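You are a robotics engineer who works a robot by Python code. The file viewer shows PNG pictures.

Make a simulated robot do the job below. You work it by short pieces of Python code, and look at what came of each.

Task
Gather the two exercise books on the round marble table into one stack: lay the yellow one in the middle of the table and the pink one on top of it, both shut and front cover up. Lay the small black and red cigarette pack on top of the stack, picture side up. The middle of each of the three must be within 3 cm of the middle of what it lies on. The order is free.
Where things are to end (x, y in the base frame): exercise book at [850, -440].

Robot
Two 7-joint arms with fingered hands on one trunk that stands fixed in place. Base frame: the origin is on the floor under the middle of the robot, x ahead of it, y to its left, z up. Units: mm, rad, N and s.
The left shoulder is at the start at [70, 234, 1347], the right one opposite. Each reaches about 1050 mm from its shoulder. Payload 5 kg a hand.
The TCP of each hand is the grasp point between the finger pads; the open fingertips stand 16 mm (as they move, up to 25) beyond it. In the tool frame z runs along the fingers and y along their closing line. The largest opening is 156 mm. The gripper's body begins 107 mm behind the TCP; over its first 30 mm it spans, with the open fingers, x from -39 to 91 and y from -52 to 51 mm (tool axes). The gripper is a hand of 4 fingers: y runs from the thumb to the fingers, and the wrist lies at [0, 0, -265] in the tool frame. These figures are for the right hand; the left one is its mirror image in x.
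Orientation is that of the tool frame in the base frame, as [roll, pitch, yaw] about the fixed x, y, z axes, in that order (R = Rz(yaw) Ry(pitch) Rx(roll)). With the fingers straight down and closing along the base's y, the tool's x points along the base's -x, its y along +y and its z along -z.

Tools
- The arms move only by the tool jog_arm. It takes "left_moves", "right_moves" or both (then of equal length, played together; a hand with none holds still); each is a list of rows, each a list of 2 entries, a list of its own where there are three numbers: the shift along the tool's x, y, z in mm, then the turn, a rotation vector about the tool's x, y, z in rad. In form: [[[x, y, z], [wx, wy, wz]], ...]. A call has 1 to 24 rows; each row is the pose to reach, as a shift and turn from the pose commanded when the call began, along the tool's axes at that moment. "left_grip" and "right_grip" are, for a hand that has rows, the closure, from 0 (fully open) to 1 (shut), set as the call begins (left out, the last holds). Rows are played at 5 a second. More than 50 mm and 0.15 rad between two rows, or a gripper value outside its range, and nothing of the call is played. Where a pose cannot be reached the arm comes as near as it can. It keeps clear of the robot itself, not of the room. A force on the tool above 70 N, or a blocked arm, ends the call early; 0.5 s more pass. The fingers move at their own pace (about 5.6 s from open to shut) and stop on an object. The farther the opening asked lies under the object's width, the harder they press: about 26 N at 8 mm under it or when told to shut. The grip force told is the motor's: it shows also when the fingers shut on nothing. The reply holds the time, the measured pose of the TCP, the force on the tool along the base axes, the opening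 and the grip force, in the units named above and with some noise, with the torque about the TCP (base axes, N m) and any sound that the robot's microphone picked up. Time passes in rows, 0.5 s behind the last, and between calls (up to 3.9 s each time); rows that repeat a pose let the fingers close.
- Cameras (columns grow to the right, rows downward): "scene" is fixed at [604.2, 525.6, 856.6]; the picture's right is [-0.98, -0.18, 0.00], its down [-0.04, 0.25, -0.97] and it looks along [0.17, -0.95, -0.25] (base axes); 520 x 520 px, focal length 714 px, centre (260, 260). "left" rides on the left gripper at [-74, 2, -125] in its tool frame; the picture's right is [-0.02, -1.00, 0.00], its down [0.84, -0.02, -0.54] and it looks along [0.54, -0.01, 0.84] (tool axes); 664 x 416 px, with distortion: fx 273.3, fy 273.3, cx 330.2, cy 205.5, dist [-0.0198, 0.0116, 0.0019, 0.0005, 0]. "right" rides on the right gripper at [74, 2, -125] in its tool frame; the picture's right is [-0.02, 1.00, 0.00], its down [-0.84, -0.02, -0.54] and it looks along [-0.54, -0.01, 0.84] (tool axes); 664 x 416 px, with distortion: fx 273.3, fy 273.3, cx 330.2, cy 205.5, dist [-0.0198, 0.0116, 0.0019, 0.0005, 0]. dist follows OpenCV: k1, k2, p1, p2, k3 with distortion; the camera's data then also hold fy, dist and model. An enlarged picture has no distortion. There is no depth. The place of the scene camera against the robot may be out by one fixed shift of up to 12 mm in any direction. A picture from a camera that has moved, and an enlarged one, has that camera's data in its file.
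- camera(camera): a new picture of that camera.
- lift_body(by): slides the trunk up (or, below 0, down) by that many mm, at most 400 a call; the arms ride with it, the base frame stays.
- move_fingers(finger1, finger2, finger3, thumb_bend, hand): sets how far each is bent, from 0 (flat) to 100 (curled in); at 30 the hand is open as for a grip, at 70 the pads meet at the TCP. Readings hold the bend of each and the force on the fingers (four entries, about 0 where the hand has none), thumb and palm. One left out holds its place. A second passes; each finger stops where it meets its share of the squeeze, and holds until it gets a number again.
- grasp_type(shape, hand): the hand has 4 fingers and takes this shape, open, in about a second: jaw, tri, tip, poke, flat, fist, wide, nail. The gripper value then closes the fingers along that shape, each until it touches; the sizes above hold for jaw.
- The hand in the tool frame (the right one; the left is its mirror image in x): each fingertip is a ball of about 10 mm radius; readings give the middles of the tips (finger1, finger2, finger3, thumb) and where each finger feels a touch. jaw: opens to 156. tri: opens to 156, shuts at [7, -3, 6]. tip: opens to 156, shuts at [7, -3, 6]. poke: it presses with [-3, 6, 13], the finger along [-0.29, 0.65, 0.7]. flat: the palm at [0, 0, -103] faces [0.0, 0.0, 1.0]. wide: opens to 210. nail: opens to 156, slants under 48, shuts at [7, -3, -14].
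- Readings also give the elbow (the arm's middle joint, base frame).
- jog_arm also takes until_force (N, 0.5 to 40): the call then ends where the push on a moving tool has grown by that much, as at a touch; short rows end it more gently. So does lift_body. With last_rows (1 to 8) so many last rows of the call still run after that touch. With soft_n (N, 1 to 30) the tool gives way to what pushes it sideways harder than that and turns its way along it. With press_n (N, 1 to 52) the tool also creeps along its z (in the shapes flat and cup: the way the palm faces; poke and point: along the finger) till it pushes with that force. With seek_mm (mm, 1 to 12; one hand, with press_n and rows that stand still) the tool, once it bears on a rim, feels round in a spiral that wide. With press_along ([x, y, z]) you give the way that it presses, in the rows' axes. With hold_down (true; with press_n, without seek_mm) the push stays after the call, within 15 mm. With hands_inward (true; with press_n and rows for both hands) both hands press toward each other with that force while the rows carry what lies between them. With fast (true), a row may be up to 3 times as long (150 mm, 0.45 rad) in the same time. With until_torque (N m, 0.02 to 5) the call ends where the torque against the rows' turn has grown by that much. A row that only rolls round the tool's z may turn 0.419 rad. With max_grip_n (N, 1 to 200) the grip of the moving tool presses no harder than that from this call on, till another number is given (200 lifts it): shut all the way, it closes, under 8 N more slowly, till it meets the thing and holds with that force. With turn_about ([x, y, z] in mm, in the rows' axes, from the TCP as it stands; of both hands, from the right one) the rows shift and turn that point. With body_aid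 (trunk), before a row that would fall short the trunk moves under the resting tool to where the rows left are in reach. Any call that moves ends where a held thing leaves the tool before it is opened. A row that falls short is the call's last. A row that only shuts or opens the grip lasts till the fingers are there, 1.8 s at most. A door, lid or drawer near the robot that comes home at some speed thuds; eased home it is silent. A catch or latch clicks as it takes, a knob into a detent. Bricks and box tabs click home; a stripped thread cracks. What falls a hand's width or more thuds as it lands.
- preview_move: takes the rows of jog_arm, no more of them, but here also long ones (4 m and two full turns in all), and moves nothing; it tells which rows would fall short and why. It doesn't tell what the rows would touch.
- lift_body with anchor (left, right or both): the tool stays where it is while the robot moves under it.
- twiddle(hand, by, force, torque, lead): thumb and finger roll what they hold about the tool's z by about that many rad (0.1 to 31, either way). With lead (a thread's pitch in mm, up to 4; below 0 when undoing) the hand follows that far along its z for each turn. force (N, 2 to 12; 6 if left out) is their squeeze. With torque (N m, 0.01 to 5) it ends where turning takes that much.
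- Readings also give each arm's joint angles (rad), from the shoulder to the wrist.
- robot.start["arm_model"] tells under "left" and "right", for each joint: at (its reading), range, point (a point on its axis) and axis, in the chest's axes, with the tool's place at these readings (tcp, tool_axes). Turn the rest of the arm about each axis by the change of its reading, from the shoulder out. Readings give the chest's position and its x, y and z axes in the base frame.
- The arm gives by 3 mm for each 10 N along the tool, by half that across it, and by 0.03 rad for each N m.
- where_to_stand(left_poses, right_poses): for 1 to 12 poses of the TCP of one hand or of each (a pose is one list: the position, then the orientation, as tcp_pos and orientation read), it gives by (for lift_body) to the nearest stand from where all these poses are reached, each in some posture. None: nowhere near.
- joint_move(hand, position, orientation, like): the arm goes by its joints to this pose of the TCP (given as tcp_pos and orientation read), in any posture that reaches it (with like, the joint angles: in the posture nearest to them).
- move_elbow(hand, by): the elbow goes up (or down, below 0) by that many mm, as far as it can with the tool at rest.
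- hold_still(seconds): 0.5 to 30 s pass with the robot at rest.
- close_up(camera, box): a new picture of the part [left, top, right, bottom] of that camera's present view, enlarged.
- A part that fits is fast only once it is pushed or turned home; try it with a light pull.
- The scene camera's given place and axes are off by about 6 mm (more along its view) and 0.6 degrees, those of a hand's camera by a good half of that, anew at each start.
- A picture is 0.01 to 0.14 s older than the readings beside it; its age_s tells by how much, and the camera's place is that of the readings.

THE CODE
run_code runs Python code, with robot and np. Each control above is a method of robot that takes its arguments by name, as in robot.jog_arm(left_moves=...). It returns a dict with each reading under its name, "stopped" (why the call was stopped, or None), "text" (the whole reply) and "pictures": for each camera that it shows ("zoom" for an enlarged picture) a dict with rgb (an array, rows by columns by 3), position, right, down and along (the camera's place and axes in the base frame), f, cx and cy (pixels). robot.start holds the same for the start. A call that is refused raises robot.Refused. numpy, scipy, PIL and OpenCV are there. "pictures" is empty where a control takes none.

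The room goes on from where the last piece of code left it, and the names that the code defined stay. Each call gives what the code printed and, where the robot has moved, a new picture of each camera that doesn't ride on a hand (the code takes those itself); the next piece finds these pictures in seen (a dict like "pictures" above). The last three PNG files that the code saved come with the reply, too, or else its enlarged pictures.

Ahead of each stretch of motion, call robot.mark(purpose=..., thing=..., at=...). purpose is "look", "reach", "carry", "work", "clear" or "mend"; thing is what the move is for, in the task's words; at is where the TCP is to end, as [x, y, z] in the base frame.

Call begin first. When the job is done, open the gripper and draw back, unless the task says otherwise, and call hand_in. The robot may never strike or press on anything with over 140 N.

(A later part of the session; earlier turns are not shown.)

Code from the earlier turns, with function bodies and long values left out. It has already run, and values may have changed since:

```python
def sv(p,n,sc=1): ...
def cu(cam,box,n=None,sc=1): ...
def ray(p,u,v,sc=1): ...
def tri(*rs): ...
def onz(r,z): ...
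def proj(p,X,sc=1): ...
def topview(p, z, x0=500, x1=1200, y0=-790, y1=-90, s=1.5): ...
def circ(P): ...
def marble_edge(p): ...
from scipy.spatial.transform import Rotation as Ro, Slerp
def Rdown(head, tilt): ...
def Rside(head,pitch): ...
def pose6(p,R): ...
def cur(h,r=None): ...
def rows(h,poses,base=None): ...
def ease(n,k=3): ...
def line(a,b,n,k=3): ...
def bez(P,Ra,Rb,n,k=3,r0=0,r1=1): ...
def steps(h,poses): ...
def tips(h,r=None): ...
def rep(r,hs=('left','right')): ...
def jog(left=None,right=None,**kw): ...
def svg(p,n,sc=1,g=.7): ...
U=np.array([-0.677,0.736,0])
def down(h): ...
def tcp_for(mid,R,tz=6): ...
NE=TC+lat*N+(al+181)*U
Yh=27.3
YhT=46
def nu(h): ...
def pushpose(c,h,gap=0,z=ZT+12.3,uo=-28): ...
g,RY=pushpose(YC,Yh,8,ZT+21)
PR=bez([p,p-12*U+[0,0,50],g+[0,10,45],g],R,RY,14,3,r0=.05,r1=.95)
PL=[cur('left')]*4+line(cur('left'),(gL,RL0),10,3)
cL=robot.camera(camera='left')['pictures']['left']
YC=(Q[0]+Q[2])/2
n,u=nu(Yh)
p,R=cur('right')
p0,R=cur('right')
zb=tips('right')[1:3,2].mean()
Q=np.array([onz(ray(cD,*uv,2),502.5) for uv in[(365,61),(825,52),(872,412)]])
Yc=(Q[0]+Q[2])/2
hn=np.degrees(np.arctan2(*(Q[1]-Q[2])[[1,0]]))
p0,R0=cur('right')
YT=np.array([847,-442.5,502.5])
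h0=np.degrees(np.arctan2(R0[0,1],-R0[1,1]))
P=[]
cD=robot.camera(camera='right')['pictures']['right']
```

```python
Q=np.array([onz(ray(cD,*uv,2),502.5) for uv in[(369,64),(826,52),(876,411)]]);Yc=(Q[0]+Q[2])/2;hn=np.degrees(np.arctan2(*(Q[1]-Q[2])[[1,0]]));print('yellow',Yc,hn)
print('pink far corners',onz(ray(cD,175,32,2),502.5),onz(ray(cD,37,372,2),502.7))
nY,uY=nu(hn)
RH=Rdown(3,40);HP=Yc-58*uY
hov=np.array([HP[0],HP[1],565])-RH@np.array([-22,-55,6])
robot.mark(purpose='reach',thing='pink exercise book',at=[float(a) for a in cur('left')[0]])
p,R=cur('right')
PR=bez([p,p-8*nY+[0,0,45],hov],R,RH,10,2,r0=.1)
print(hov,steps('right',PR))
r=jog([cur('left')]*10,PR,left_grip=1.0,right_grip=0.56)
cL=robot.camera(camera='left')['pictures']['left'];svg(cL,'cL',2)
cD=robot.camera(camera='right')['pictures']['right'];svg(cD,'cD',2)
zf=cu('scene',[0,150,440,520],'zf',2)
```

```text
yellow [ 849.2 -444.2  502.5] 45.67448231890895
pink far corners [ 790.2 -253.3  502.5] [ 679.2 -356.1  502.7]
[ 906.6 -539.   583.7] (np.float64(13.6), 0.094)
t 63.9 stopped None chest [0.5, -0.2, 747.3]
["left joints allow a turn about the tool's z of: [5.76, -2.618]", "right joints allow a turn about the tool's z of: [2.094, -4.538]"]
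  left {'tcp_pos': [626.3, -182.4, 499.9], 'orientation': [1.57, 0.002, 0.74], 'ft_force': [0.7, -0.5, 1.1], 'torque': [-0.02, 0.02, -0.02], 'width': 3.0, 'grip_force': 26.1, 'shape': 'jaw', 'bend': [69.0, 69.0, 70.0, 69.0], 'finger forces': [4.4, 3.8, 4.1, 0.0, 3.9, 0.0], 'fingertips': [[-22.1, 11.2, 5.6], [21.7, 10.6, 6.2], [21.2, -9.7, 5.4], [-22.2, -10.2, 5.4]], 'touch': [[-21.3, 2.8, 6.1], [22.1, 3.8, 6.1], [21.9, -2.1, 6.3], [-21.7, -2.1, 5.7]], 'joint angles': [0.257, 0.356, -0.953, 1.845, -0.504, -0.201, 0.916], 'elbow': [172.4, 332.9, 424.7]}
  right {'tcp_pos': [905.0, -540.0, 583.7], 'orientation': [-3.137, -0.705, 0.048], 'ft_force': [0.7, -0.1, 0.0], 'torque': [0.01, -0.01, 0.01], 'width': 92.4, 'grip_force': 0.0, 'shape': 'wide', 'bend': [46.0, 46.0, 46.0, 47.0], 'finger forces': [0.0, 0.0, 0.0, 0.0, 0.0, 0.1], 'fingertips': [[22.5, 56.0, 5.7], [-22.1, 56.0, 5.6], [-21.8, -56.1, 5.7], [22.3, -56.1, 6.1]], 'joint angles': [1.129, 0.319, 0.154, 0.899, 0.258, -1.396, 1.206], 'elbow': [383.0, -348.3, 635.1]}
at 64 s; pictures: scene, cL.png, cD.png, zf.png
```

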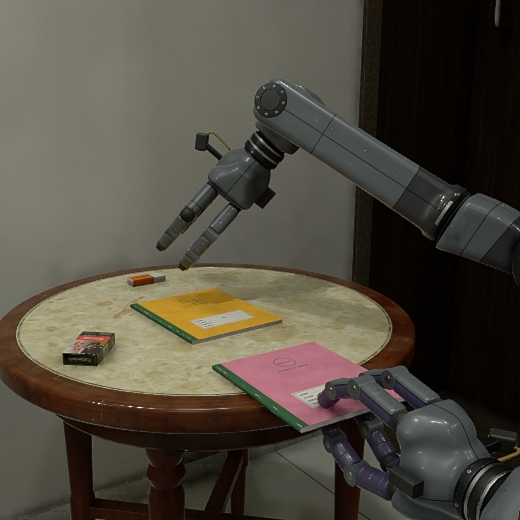

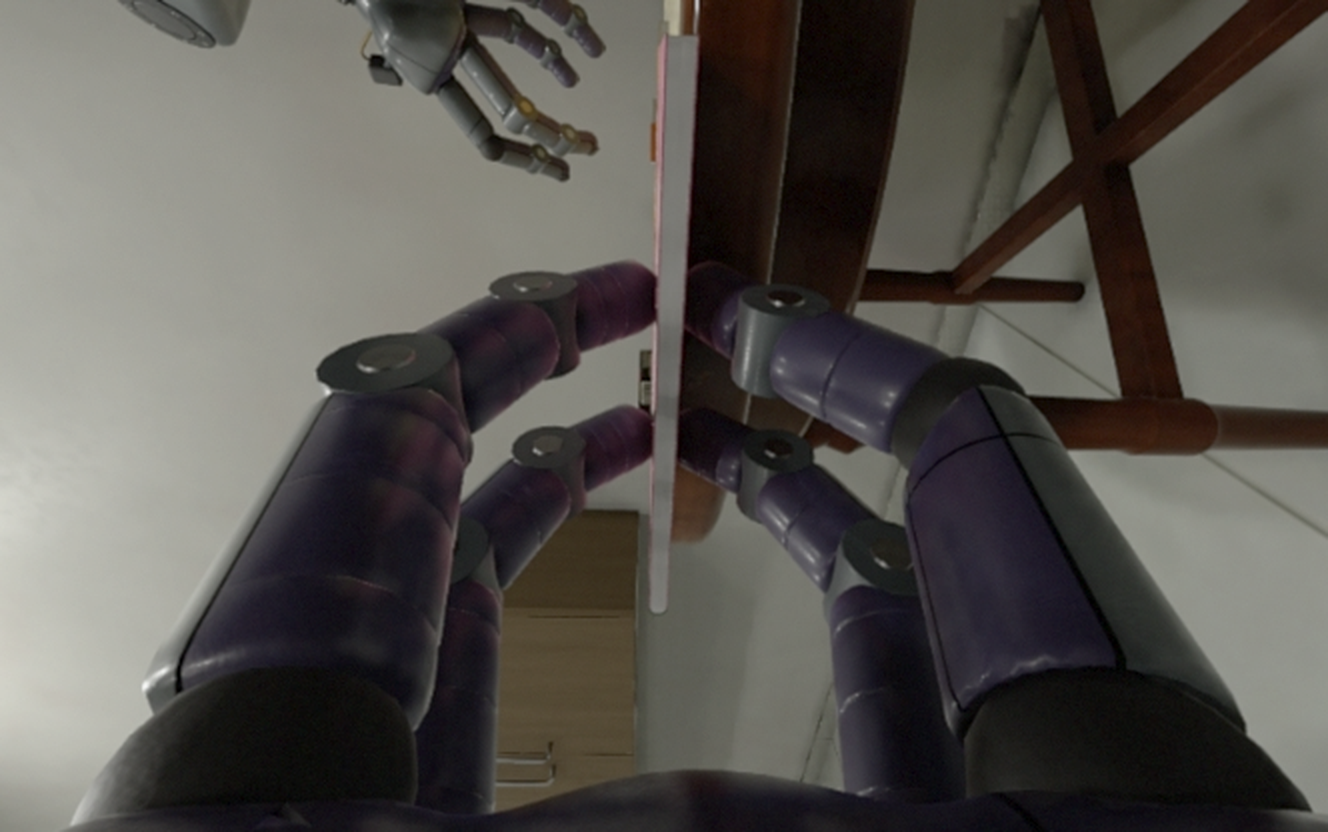

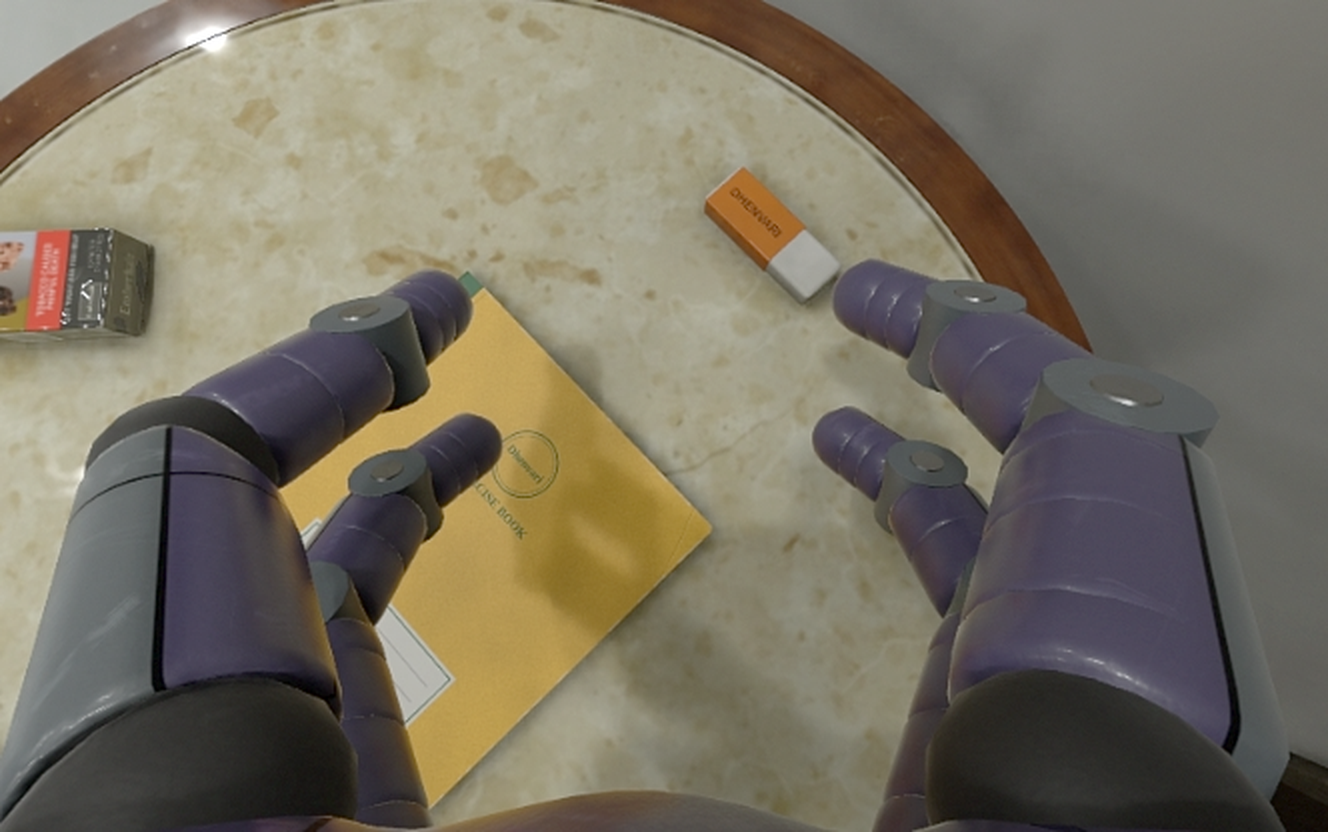

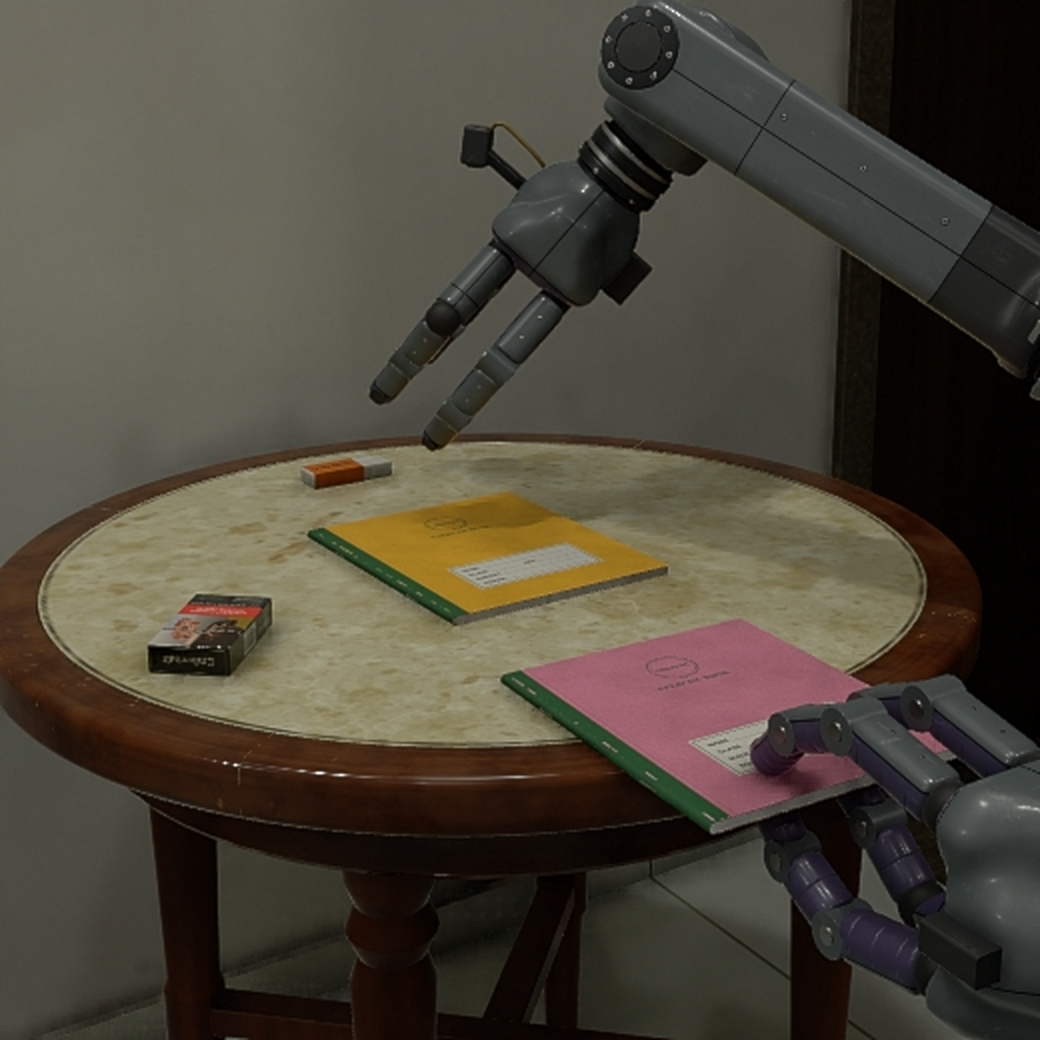

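```python
ZS=513 # scene camera's apparent table height
c,e=circ(np.array([onz(ray(zf,u,v,2),ZS) for u,v in[(38,600),(928,590),(440,746),(480,444),(241,732),(150,508),(800,478),(880,657)]]));print('marble',c,e)
Qy=np.array([onz(ray(zf,u,v,2),ZS+5) for u,v in[(308,531),(510,491),(667,566),(457,617)]]);print(Qy,Qy.mean(0),Qy.mean(0)[:2]-c[:2])
Qp=np.array([onz(ray(zf,u,v,2),ZS+5) for u,v in[(502,674),(741,618),(713,824)]]);print('pink-yellow',(Qp[1]+Qp[2])/2-Qy.mean(0))
print('yellow far corners',onz(ray(cD,468,271,2),502),onz(ray(cD,712,529,2),502.7))
p,R=cur('left')
for nm,uv,xp in[('dip',(532,286),-33),('dipL',(786,297),-33),('pip',(386,358),-36),('pipL far',(889,555),8)]:
    o,d=ray(cL,*uv,2);o=R.T@(o-p);d=R.T@d;print(nm,o+d*(xp-o[0])/d[0])
PCn=NE-90.5*U;BT=R.T@(PCn-p);print('pink centre',PCn,PCn-Yc,'in tool',BT)
robot.mark(purpose='carry',thing='pink exercise book',at=[float(a) for a in Yc+66*uY+[0,0,48]])
r=jog(left=bez([p,p+[0,0,30],p+[0,0,62]-12*U],R,Rside(-47,6),6,2))
zf2=cu('scene',[100,200,440,480],'zf',2)
cL=robot.camera(camera='left')['pictures']['left'];svg(cL,'cL',2)
```

```text
marble [ 854.4 -440.5  269.4] 1.5496271266350448
[[ 981.  -455.2  518. ]
 [ 874.4 -564.6  518. ]
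 [ 744.2 -429.2  518. ]
 [ 846.2 -324.3  518. ]] [ 861.5 -443.3  518. ] [ 7.  -2.9]
pink-yellow [-177.2  212.     0. ]
yellow far corners [ 968.4 -454.1  502. ] [ 862.9 -561.2  502.7]
dip [-33.   26.1 -17.9]
dipL [-33.  -24.9 -21. ]
pip [-36.   39.1 -55.7]
pipL far [  8.  -45.5 -50.4]
pink centre [ 677.3 -237.4  500.1] [-171.9  206.8   -2.4] in tool [ 0.6  0.1 75. ]
t 65.5 stopped None chest [0.5, -0.2, 747.3]
["left joints allow a turn about the tool's z of: [5.76, -2.094]"]
  left {'tcp_pos': [635.3, -191.5, 562.0], 'orientation': [1.679, 0.003, 0.755], 'ft_force': [-0.1, 0.6, -1.1], 'torque': [0.07, 0.05, 0.02], 'width': 2.5, 'grip_force': 26.5, 'shape': 'jaw', 'bend': [70.0, 70.0, 71.0, 70.0], 'finger forces': [23.1, 22.9, 23.0, 0.1, 24.0, 0.0], 'fingertips': [[-21.4, 10.0, 5.9], [22.5, 8.9, 5.9], [21.5, -8.5, 5.2], [-21.8, -8.7, 4.7]], 'touch': [[-22.2, 3.1, 5.7], [22.6, 3.0, 6.0], [21.9, -2.6, 5.1], [-21.9, -1.2, 3.9]], 'joint angles': [0.553, 0.456, -1.124, 1.979, -0.222, -0.503, 0.909], 'elbow': [255.6, 360.3, 475.2]}
at 65 s; pictures: scene, zf.png, cL.png
```

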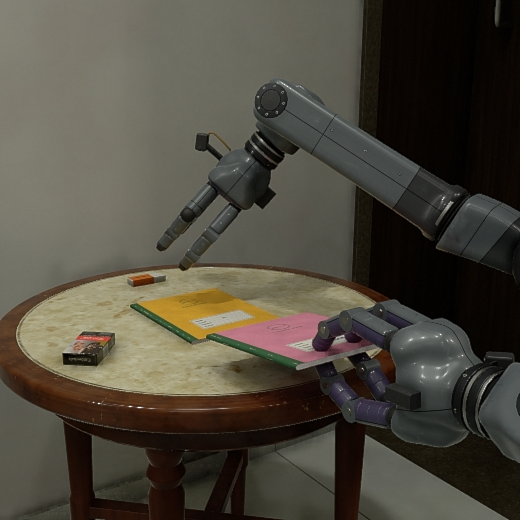

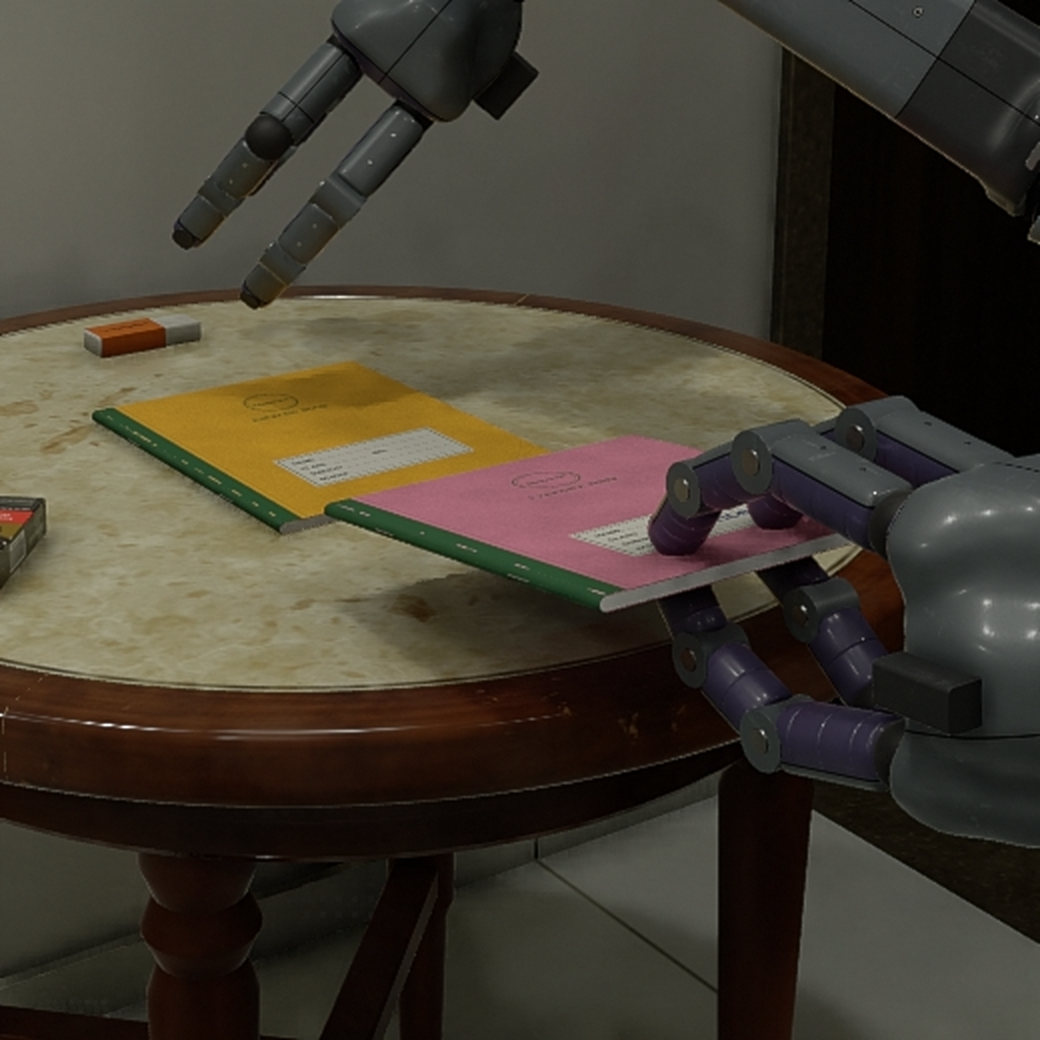

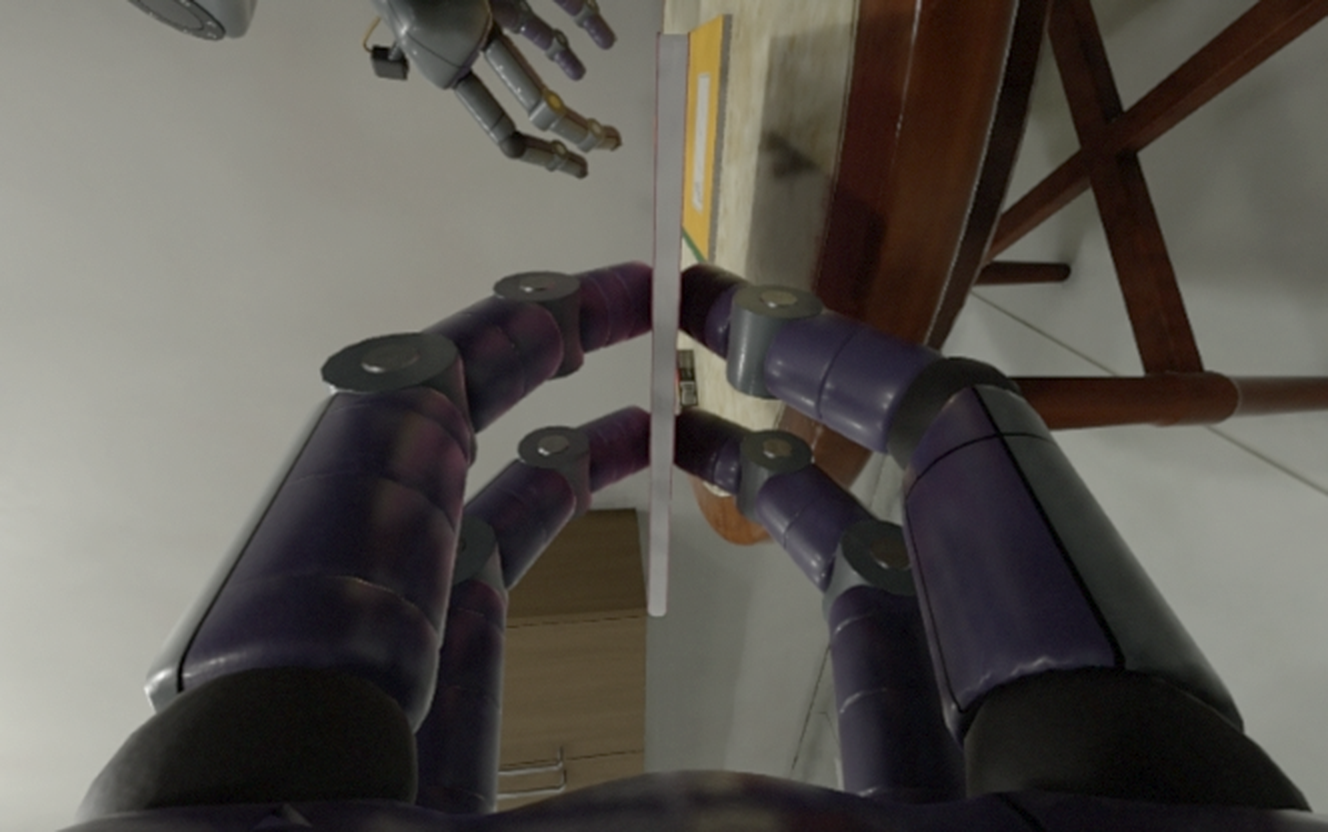

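```python
Yc=np.array([850,-444.3,502.7]);nY,uY=nu(45.6)
gL=Yc+69*uY;gL[2]=555;RLp=Rside(-44.6,14)
p,R=cur('left')
PL=bez([p,p-60*U+[0,0,18],gL+30*uY+[0,0,30],gL],R,RLp,13,3)
for a,A in PL: print(a,'far',(a+A@[0,-5,165.5])[2].round(1),'pip',((a+A@[0,-42,-53])[2]-14).round(1))
pv=robot.preview_move(left_moves=rows('left',PL))['text'];print(pv)
if pv.startswith('every row'):
    r=jog(left=PL)
    zf2=cu('scene',[110,190,330,410],'zf',2)
    cD=robot.camera(camera='right')['pictures']['right'];svg(cD,'cD',2)
    cL=robot.camera(camera='left')['pictures']['left'];svg(cL,'cL',2)
```

```text
[ 640.5 -197.3  564.1] far 540.6 pip 514.3
[ 650.9 -209.4  567.5] far 542.6 pip 518.1
[ 666.2 -227.9  571.1] far 544.2 pip 522.5
[ 681.4 -246.8  573.6] far 544.7 pip 525.8
[ 696.5 -265.9  575.3] far 544.4 pip 528.2
[ 711.5 -285.   576.3] far 543.3 pip 529.9
[ 726.5 -304.2  576.5] far 541.5 pip 530.8
[ 741.5 -323.4  575.9] far 538.9 pip 530.9
[ 756.5 -342.5  574.3] far 535.3 pip 530.1
[ 771.5 -361.4  571.3] far 530.3 pip 527.8
[ 786.5 -379.9  566. ] far 523.1 pip 523.3
[ 796.2 -391.3  559.8] far 515.6 pip 517.6
[ 800.7 -396.   555. ] far 510.1 pip 513.1
every row is in reach
left fingertips at the last pose, as now bent (base frame): [[790.0, -418.0, 564.0], [820.0, -386.0, 564.0], [817.0, -383.0, 546.0], [786.0, -414.0, 547.0]]
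t 68.5 stopped None chest [0.4, -0.2, 746.7]
["left joints allow a turn about the tool's z of: [6.109, -0.349]"]
  left {'tcp_pos': [799.3, -398.4, 556.2], 'orientation': [1.814, 0.0, 0.791], 'ft_force': [-0.3, 0.1, -0.8], 'torque': [0.02, 0.03, -0.02], 'width': 2.5, 'grip_force': 25.8, 'shape': 'jaw', 'bend': [70.0, 70.0, 71.0, 70.0], 'finger forces': [23.1, 22.7, 22.8, 0.0, 24.1, 0.0], 'fingertips': [[-21.4, 10.0, 5.9], [22.5, 8.9, 5.9], [21.5, -8.5, 5.2], [-21.8, -8.7, 4.7]], 'touch': [[-22.8, 2.8, 4.5], [22.1, 2.7, 4.2], [22.0, -2.3, 5.4], [-22.5, -1.8, 4.8]], 'joint angles': [1.0, -0.23, -1.22, 0.974, 0.031, -0.412, 0.845], 'elbow': [358.6, 124.3, 575.4]}
at 68 s; pictures: scene, zf.png, cD.png, cL.png
```

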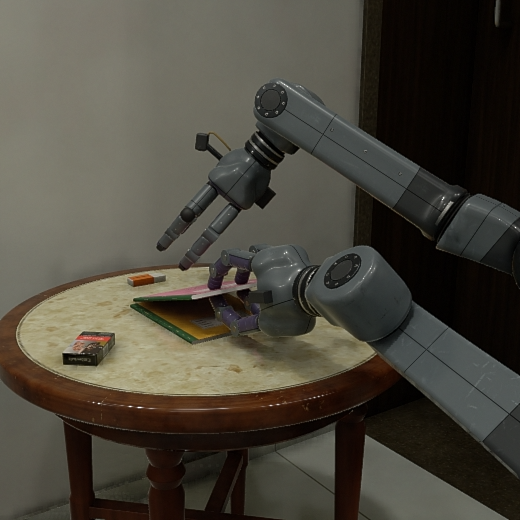

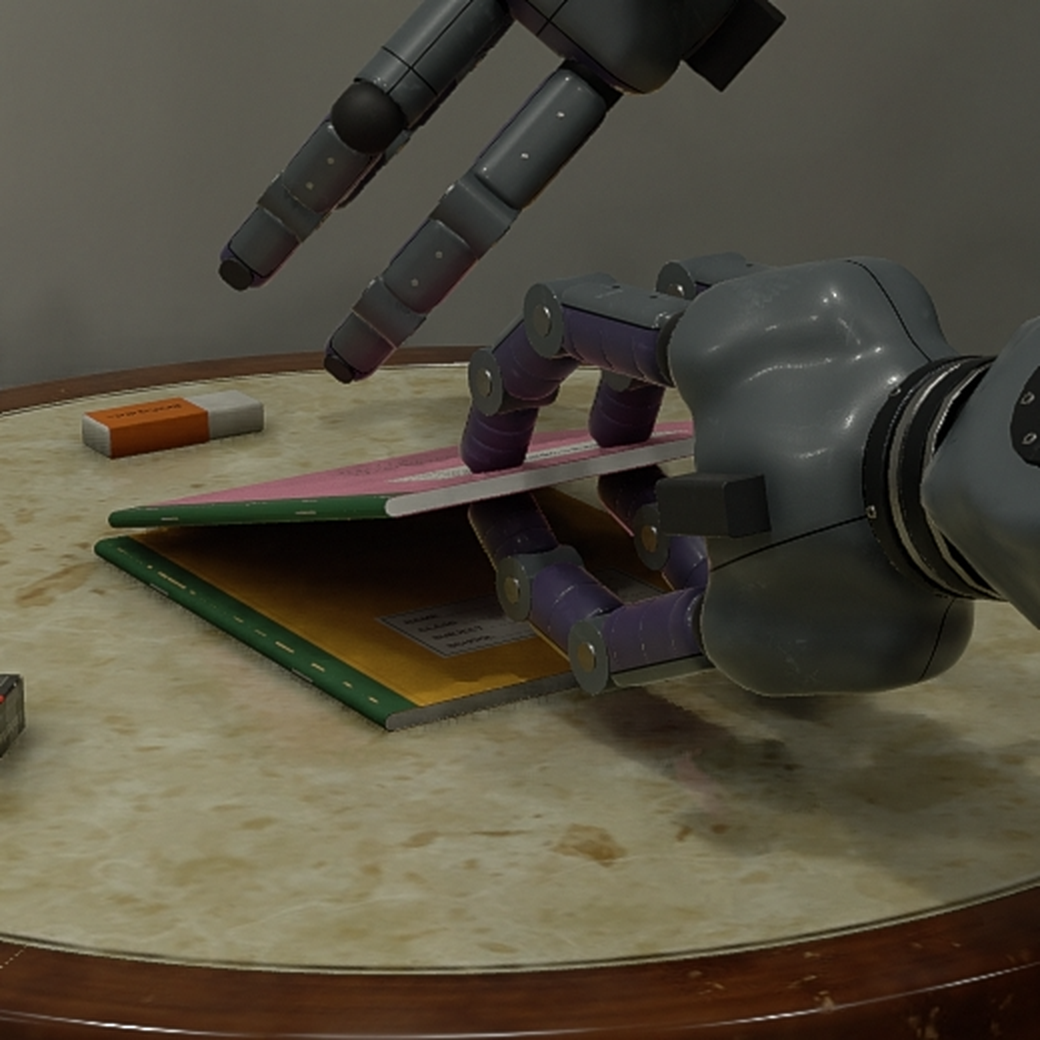

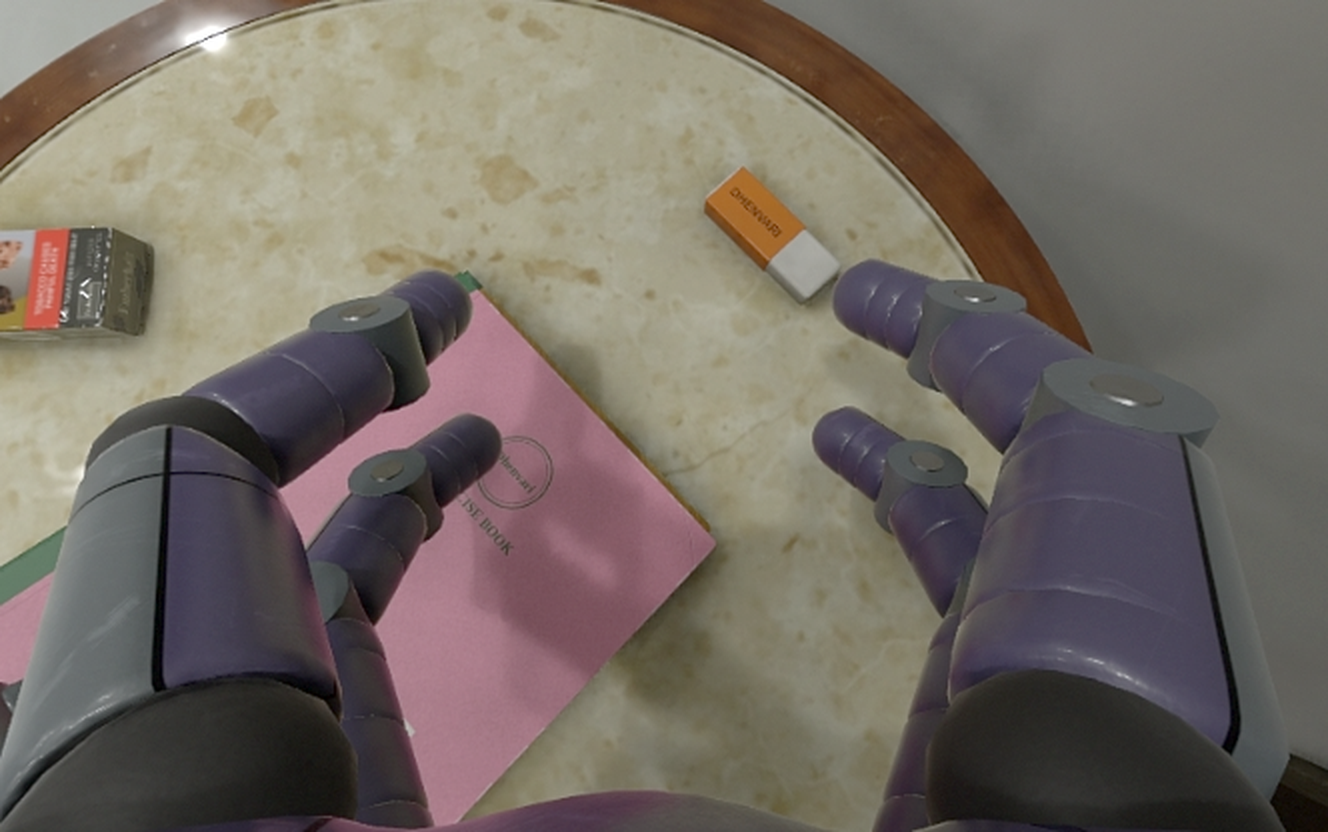

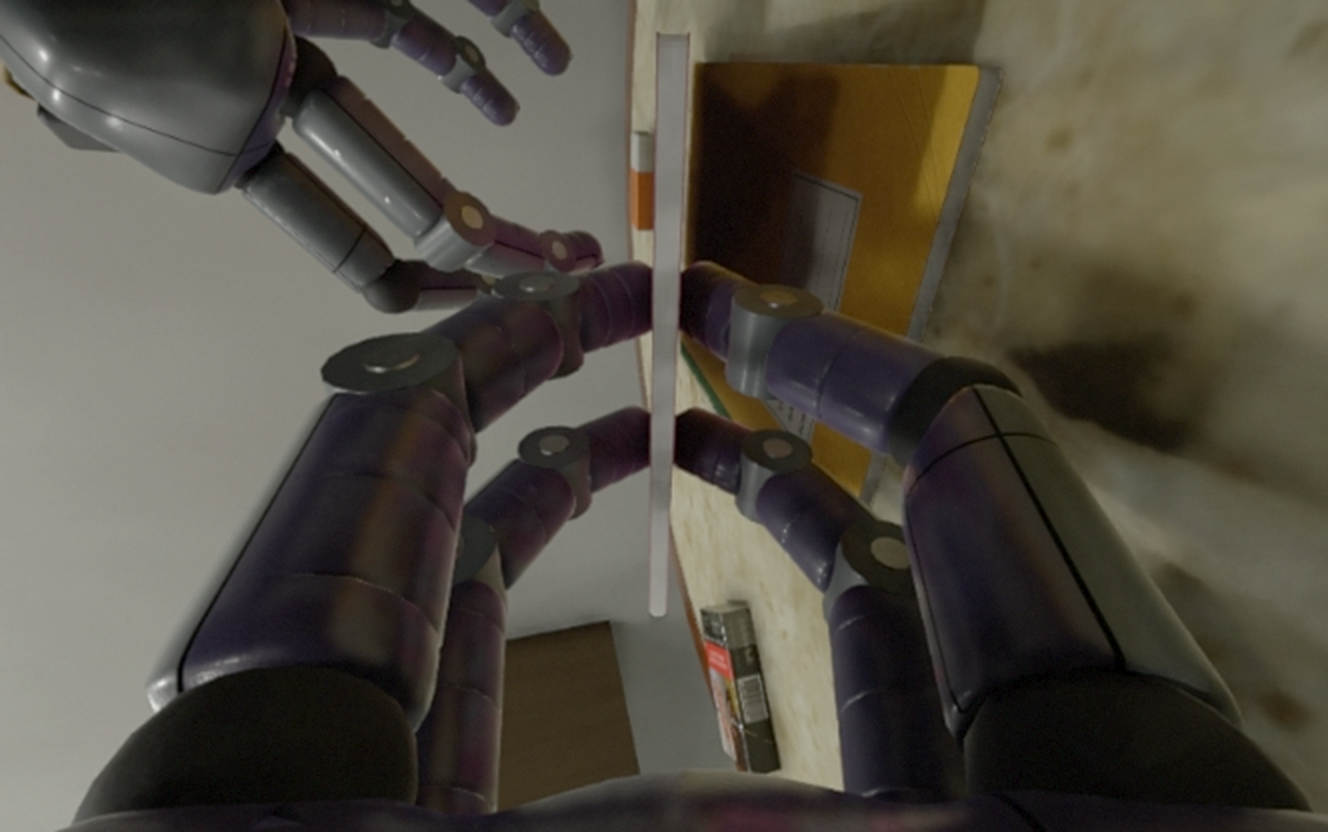

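```python
a,b=onz(ray(cD,461,273,2),512),onz(ray(cD,716,543,2),513)
off=(a+b)/2-np.array([915.7,-507.7,0]);print(a,b,'off n,u',off@nY,off@uY)
p,R=cur('left');pr_,Rr=cur('right')
dl=-(off@nY)*nY-(off@uY)*uY
PL=line((p,R),(p+dl+[0,0,-6.5],R),5,2)
PR=line((pr_,Rr),([pr_[0]+1,pr_[1],553],Rr),5,2)
r=jog(PL,PR)
robot.mark(purpose='work',thing='pink exercise book (hold it down)',at=[906,-540,548])
pr_,Rr=cur('right')
r=jog(right=line((pr_,Rr),(pr_+[0,0,-10],Rr),4,1),until_force=1.5)
r=jog(right=[cur('right')]*2,press_n=3,press_along=down('right'),hold_down=True);print(tips('right'))
zf2=cu('scene',[110,190,330,410],'zf',2)
cD=robot.camera(camera='right')['pictures']['right'];svg(cD,'cD',2)
```

```text
[ 963.4 -455.5  512. ] [ 858.6 -562.2  513. ] off n,u -4.103618377907061 2.5338868262918486
t 69.9 stopped None chest [0.5, -0.2, 746.7]
["left joints allow a turn about the tool's z of: [6.109, -0.349]", "right joints allow a turn about the tool's z of: [2.094, -4.538]"]
  left {'tcp_pos': [803.9, -395.8, 549.2], 'orientation': [1.812, -0.001, 0.789], 'ft_force': [0.2, -0.5, -0.4], 'torque': [0.0, -0.04, -0.02], 'width': 2.5, 'grip_force': 26.3, 'shape': 'jaw', 'bend': [70.0, 70.0, 71.0, 70.0], 'finger forces': [22.9, 23.1, 22.4, 0.1, 24.3, 0.1], 'fingertips': [[-22.6, 8.7, 6.1], [22.5, 8.9, 5.9], [21.5, -8.5, 5.2], [-21.8, -8.7, 4.7]], 'touch': [[-22.2, 3.2, 5.0], [22.2, 2.3, 5.2], [22.3, -2.4, 4.8], [-21.6, -1.3, 5.6]], 'joint angles': [0.993, -0.237, -1.215, 0.948, 0.021, -0.391, 0.845], 'elbow': [354.9, 120.4, 575.8]}
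  right {'tcp_pos': [907.5, -539.5, 551.5], 'orientation': [-3.14, -0.705, 0.051], 'ft_force': [0.7, 0.3, 0.0], 'torque': [-0.01, -0.01, -0.01], 'width': 92.4, 'grip_force': 0.2, 'shape': 'wide', 'bend': [46.0, 46.0, 46.0, 47.0], 'finger forces': [0.1, 0.0, 0.0, 0.1, 0.0, 0.0], 'fingertips': [[22.5, 56.0, 5.7], [-22.1, 56.0, 5.6], [-21.8, -56.1, 5.7], [22.3, -56.1, 6.1]], 'joint angles': [1.086, 0.312, 0.166, 0.897, 0.262, -1.354, 1.196], 'elbow': [377.1, -346.2, 622.9]}
t 71.1 stopped stopped in row 4 (right hand): the force on the tool changed by as much as was asked; the commanded pose now lies on the row's line, as far along as the tool got chest [0.4, -0.2, 746.7]
["right joints allow a turn about the tool's z of: [2.094, -4.538]", "stopped in row 4 (right hand): the force on the tool changed by as much as was asked; the commanded pose now lies on the row's line, as far along as the tool got"]
  right {'tcp_pos': [908.2, -540.0, 549.1], 'orientation': [-3.137, -0.704, 0.05], 'ft_force': [-0.3, -0.2, 1.4], 'torque': [0.11, 0.04, -0.04], 'width': 92.3, 'grip_force': 0.1, 'shape': 'wide', 'bend': [46.0, 46.0, 46.0, 47.0], 'finger forces': [0.0, 0.0, 1.7, 0.1, 0.0, 0.0], 'fingertips': [[22.5, 56.0, 5.7], [-22.1, 56.0, 5.6], [-21.8, -56.1, 5.7], [22.3, -56.1, 6.1]], 'touch': [None, None, [-27.5, -57.9, 17.3], None], 'joint angles': [1.082, 0.312, 0.168, 0.895, 0.264, -1.351, 1.194], 'elbow': [379.1, -346.0, 621.4]}
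t 71.7 stopped None chest [0.3, -0.1, 746.7]
["right joints allow a turn about the tool's z of: [2.094, -4.538]"]
  right {'tcp_pos': [908.2, -540.1, 548.9], 'orientation': [-3.137, -0.704, 0.05], 'ft_force': [0.4, -0.7, 3.4], 'mean force': [0.56, 0.05, 1.49], 'still pressing with': 3, 'torque': [0.19, 0.03, -0.04], 'width': 92.3, 'grip_force': 0.3, 'shape': 'wide', 'bend': [46.0, 46.0, 46.0, 47.0], 'finger forces': [0.0, 0.0, 3.7, 0.1, 0.0, 0.0], 'fingertips': [[22.5, 56.0, 5.7], [-22.1, 56.0, 5.6], [-21.8, -56.1, 5.7], [22.3, -56.1, 6.1]], 'touch': [None, None, [-27.3, -57.9, 17.7], None], 'joint angles': [1.082, 0.312, 0.168, 0.895, 0.264, -1.349, 1.194], 'elbow': [379.1, -346.0, 621.4]}
[[ 932.  -595.   558.9]
 [ 898.  -596.7  530.1]
 [ 892.3 -484.7  530.6]
 [ 926.1 -483.   558.9]]
at 72 s; pictures: scene, zf.png, cD.png
```

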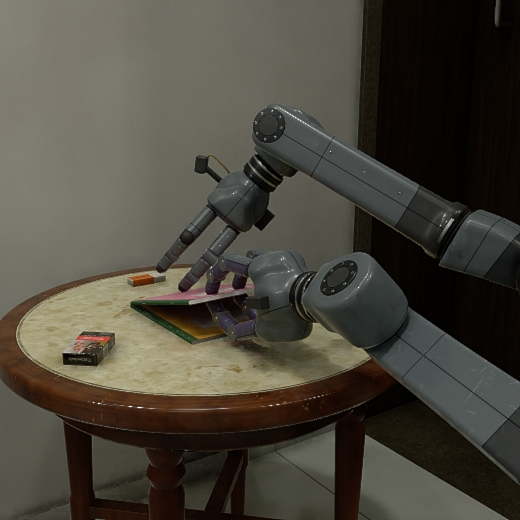

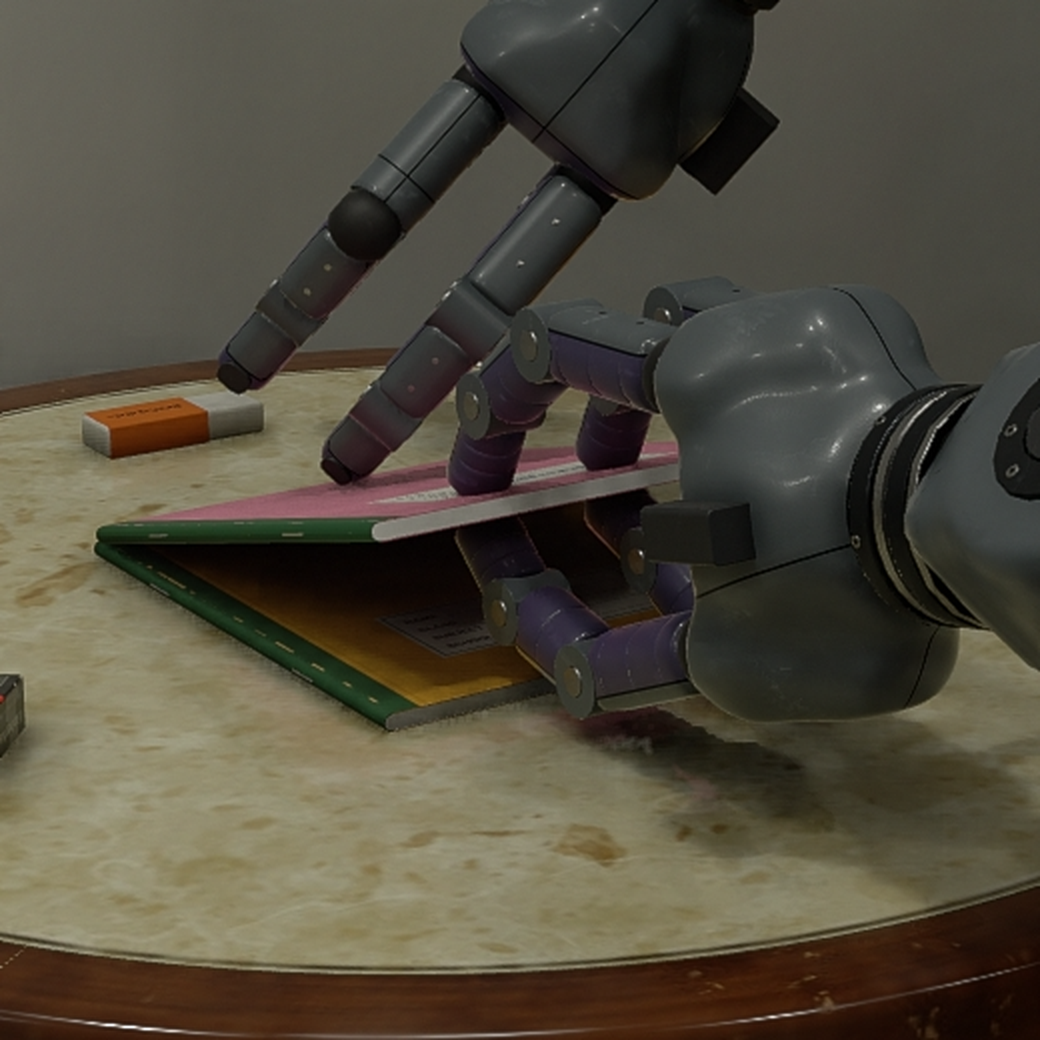

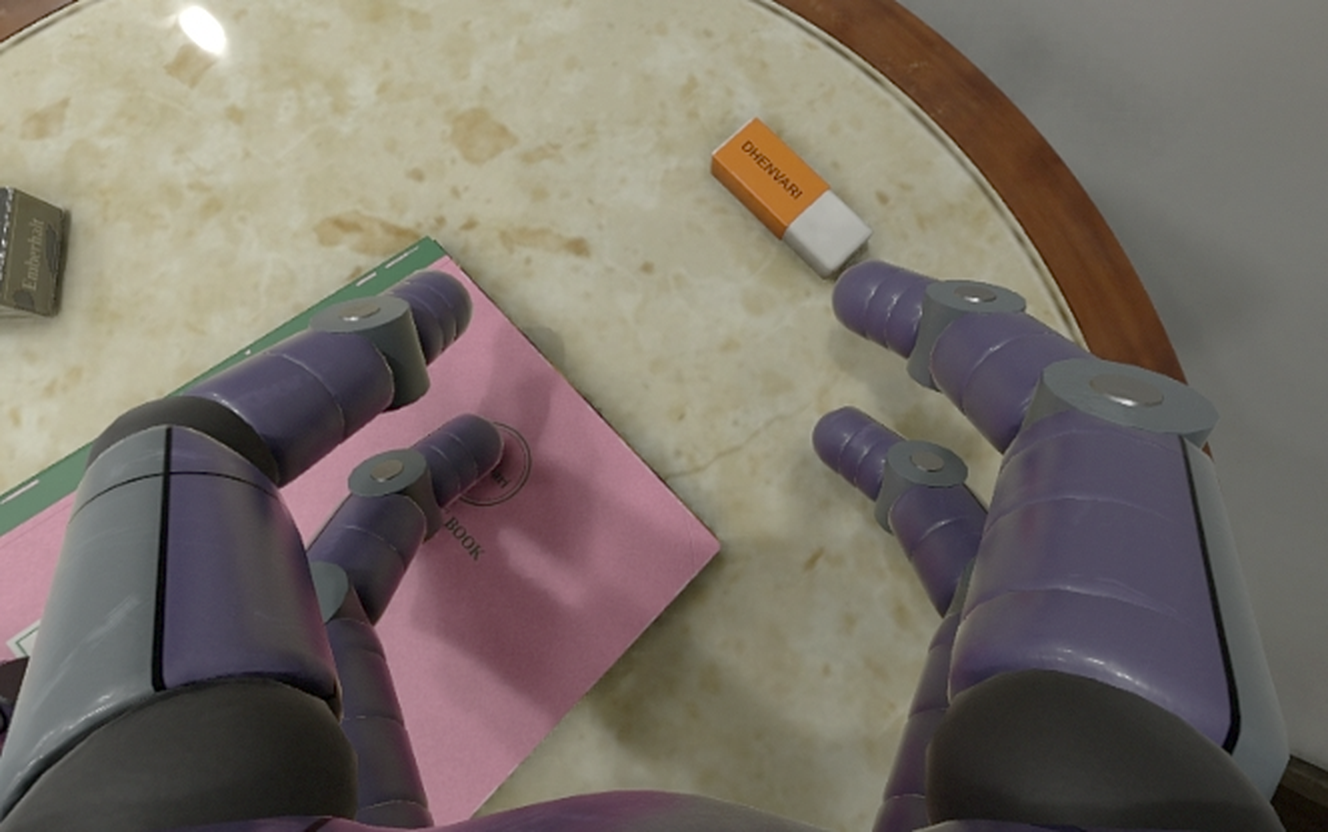

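```python
p,R=cur('left');hd=-44.7
spec=[(0,549.5,14),(0,550,14.5),(0,550,16),(1,548,20),(2,545,24),(4,542,28),(8,540.5,30),(13,540,31),(18,539.5,31),(23,539,31),(28,539,31),(34,539,31),(42,540,31),(50,543,31)]
PL=[(np.array([*(p+d*uY)[:2],z]),Rside(hd,th)) for d,z,th in spec]
robot.mark(purpose='clear',thing='pink exercise book',at=[float(a) for a in PL[-1][0]])
pv=robot.preview_move(left_moves=rows('left',PL))['text'];print(pv)
if pv.startswith('every row'):
    r=jog(left=PL,left_grip=0.87);rep(r,['right'])
    zf2=cu('scene',[110,190,330,410],'zf',2)
    cD=robot.camera(camera='right')['pictures']['right'];svg(cD,'cD',2)
    cL=robot.camera(camera='left')['pictures']['left'];svg(cL,'cL',2)
```

```text
every row is in reach
left fingertips at the last pose, as now bent (base frame): [[759.0, -383.0, 547.0], [789.0, -351.0, 548.0], [783.0, -345.0, 532.0], [752.0, -377.0, 533.0]]
t 75.0 stopped None chest [0.5, -0.2, 746.6]
["left joints allow a turn about the tool's z of: [5.76, -1.222]"]
  left {'tcp_pos': [767.7, -361.8, 542.2], 'orientation': [2.111, 0.001, 0.791], 'ft_force': [0.6, -0.2, 0.5], 'torque': [0.02, 0.01, 0.03], 'width': 20.3, 'grip_force': 0.1, 'shape': 'jaw', 'bend': [65.0, 65.0, 65.0, 65.0], 'finger forces': [0.0, 0.0, 0.1, 0.0, 0.0, 0.1], 'fingertips': [[-21.6, 20.6, 5.6], [21.7, 19.6, 5.1], [21.8, -20.4, 6.4], [-22.1, -19.0, 6.5]], 'joint angles': [1.143, -0.105, -1.314, 1.218, 0.503, -0.787, 0.67], 'elbow': [386.9, 164.4, 609.9]}
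t 75.0 stopped None chest [0.5, -0.2, 746.6]
["left joints allow a turn about the tool's z of: [5.76, -1.222]"]
  right {'tcp_pos': [906.9, -540.8, 540.5], 'orientation': [-3.138, -0.704, 0.052], 'ft_force': [0.4, -0.9, 1.1], 'still pressing with': 3, 'torque': [0.05, 0.02, -0.07], 'width': 92.3, 'grip_force': 0.1, 'shape': 'wide', 'bend': [46.0, 46.0, 46.0, 46.0], 'finger forces': [0.1, 0.0, 1.5, 0.1, 0.1, 0.1], 'fingertips': [[22.5, 56.0, 5.7], [-22.1, 56.0, 5.6], [-21.8, -56.1, 5.7], [22.3, -56.1, 6.1]], 'touch': [None, None, [-28.2, -57.3, 16.6], None], 'joint angles': [1.072, 0.312, 0.171, 0.894, 0.265, -1.337, 1.19], 'elbow': [376.4, -345.3, 617.5]}
at 75 s; pictures: scene, zf.png, cD.png, cL.png
```

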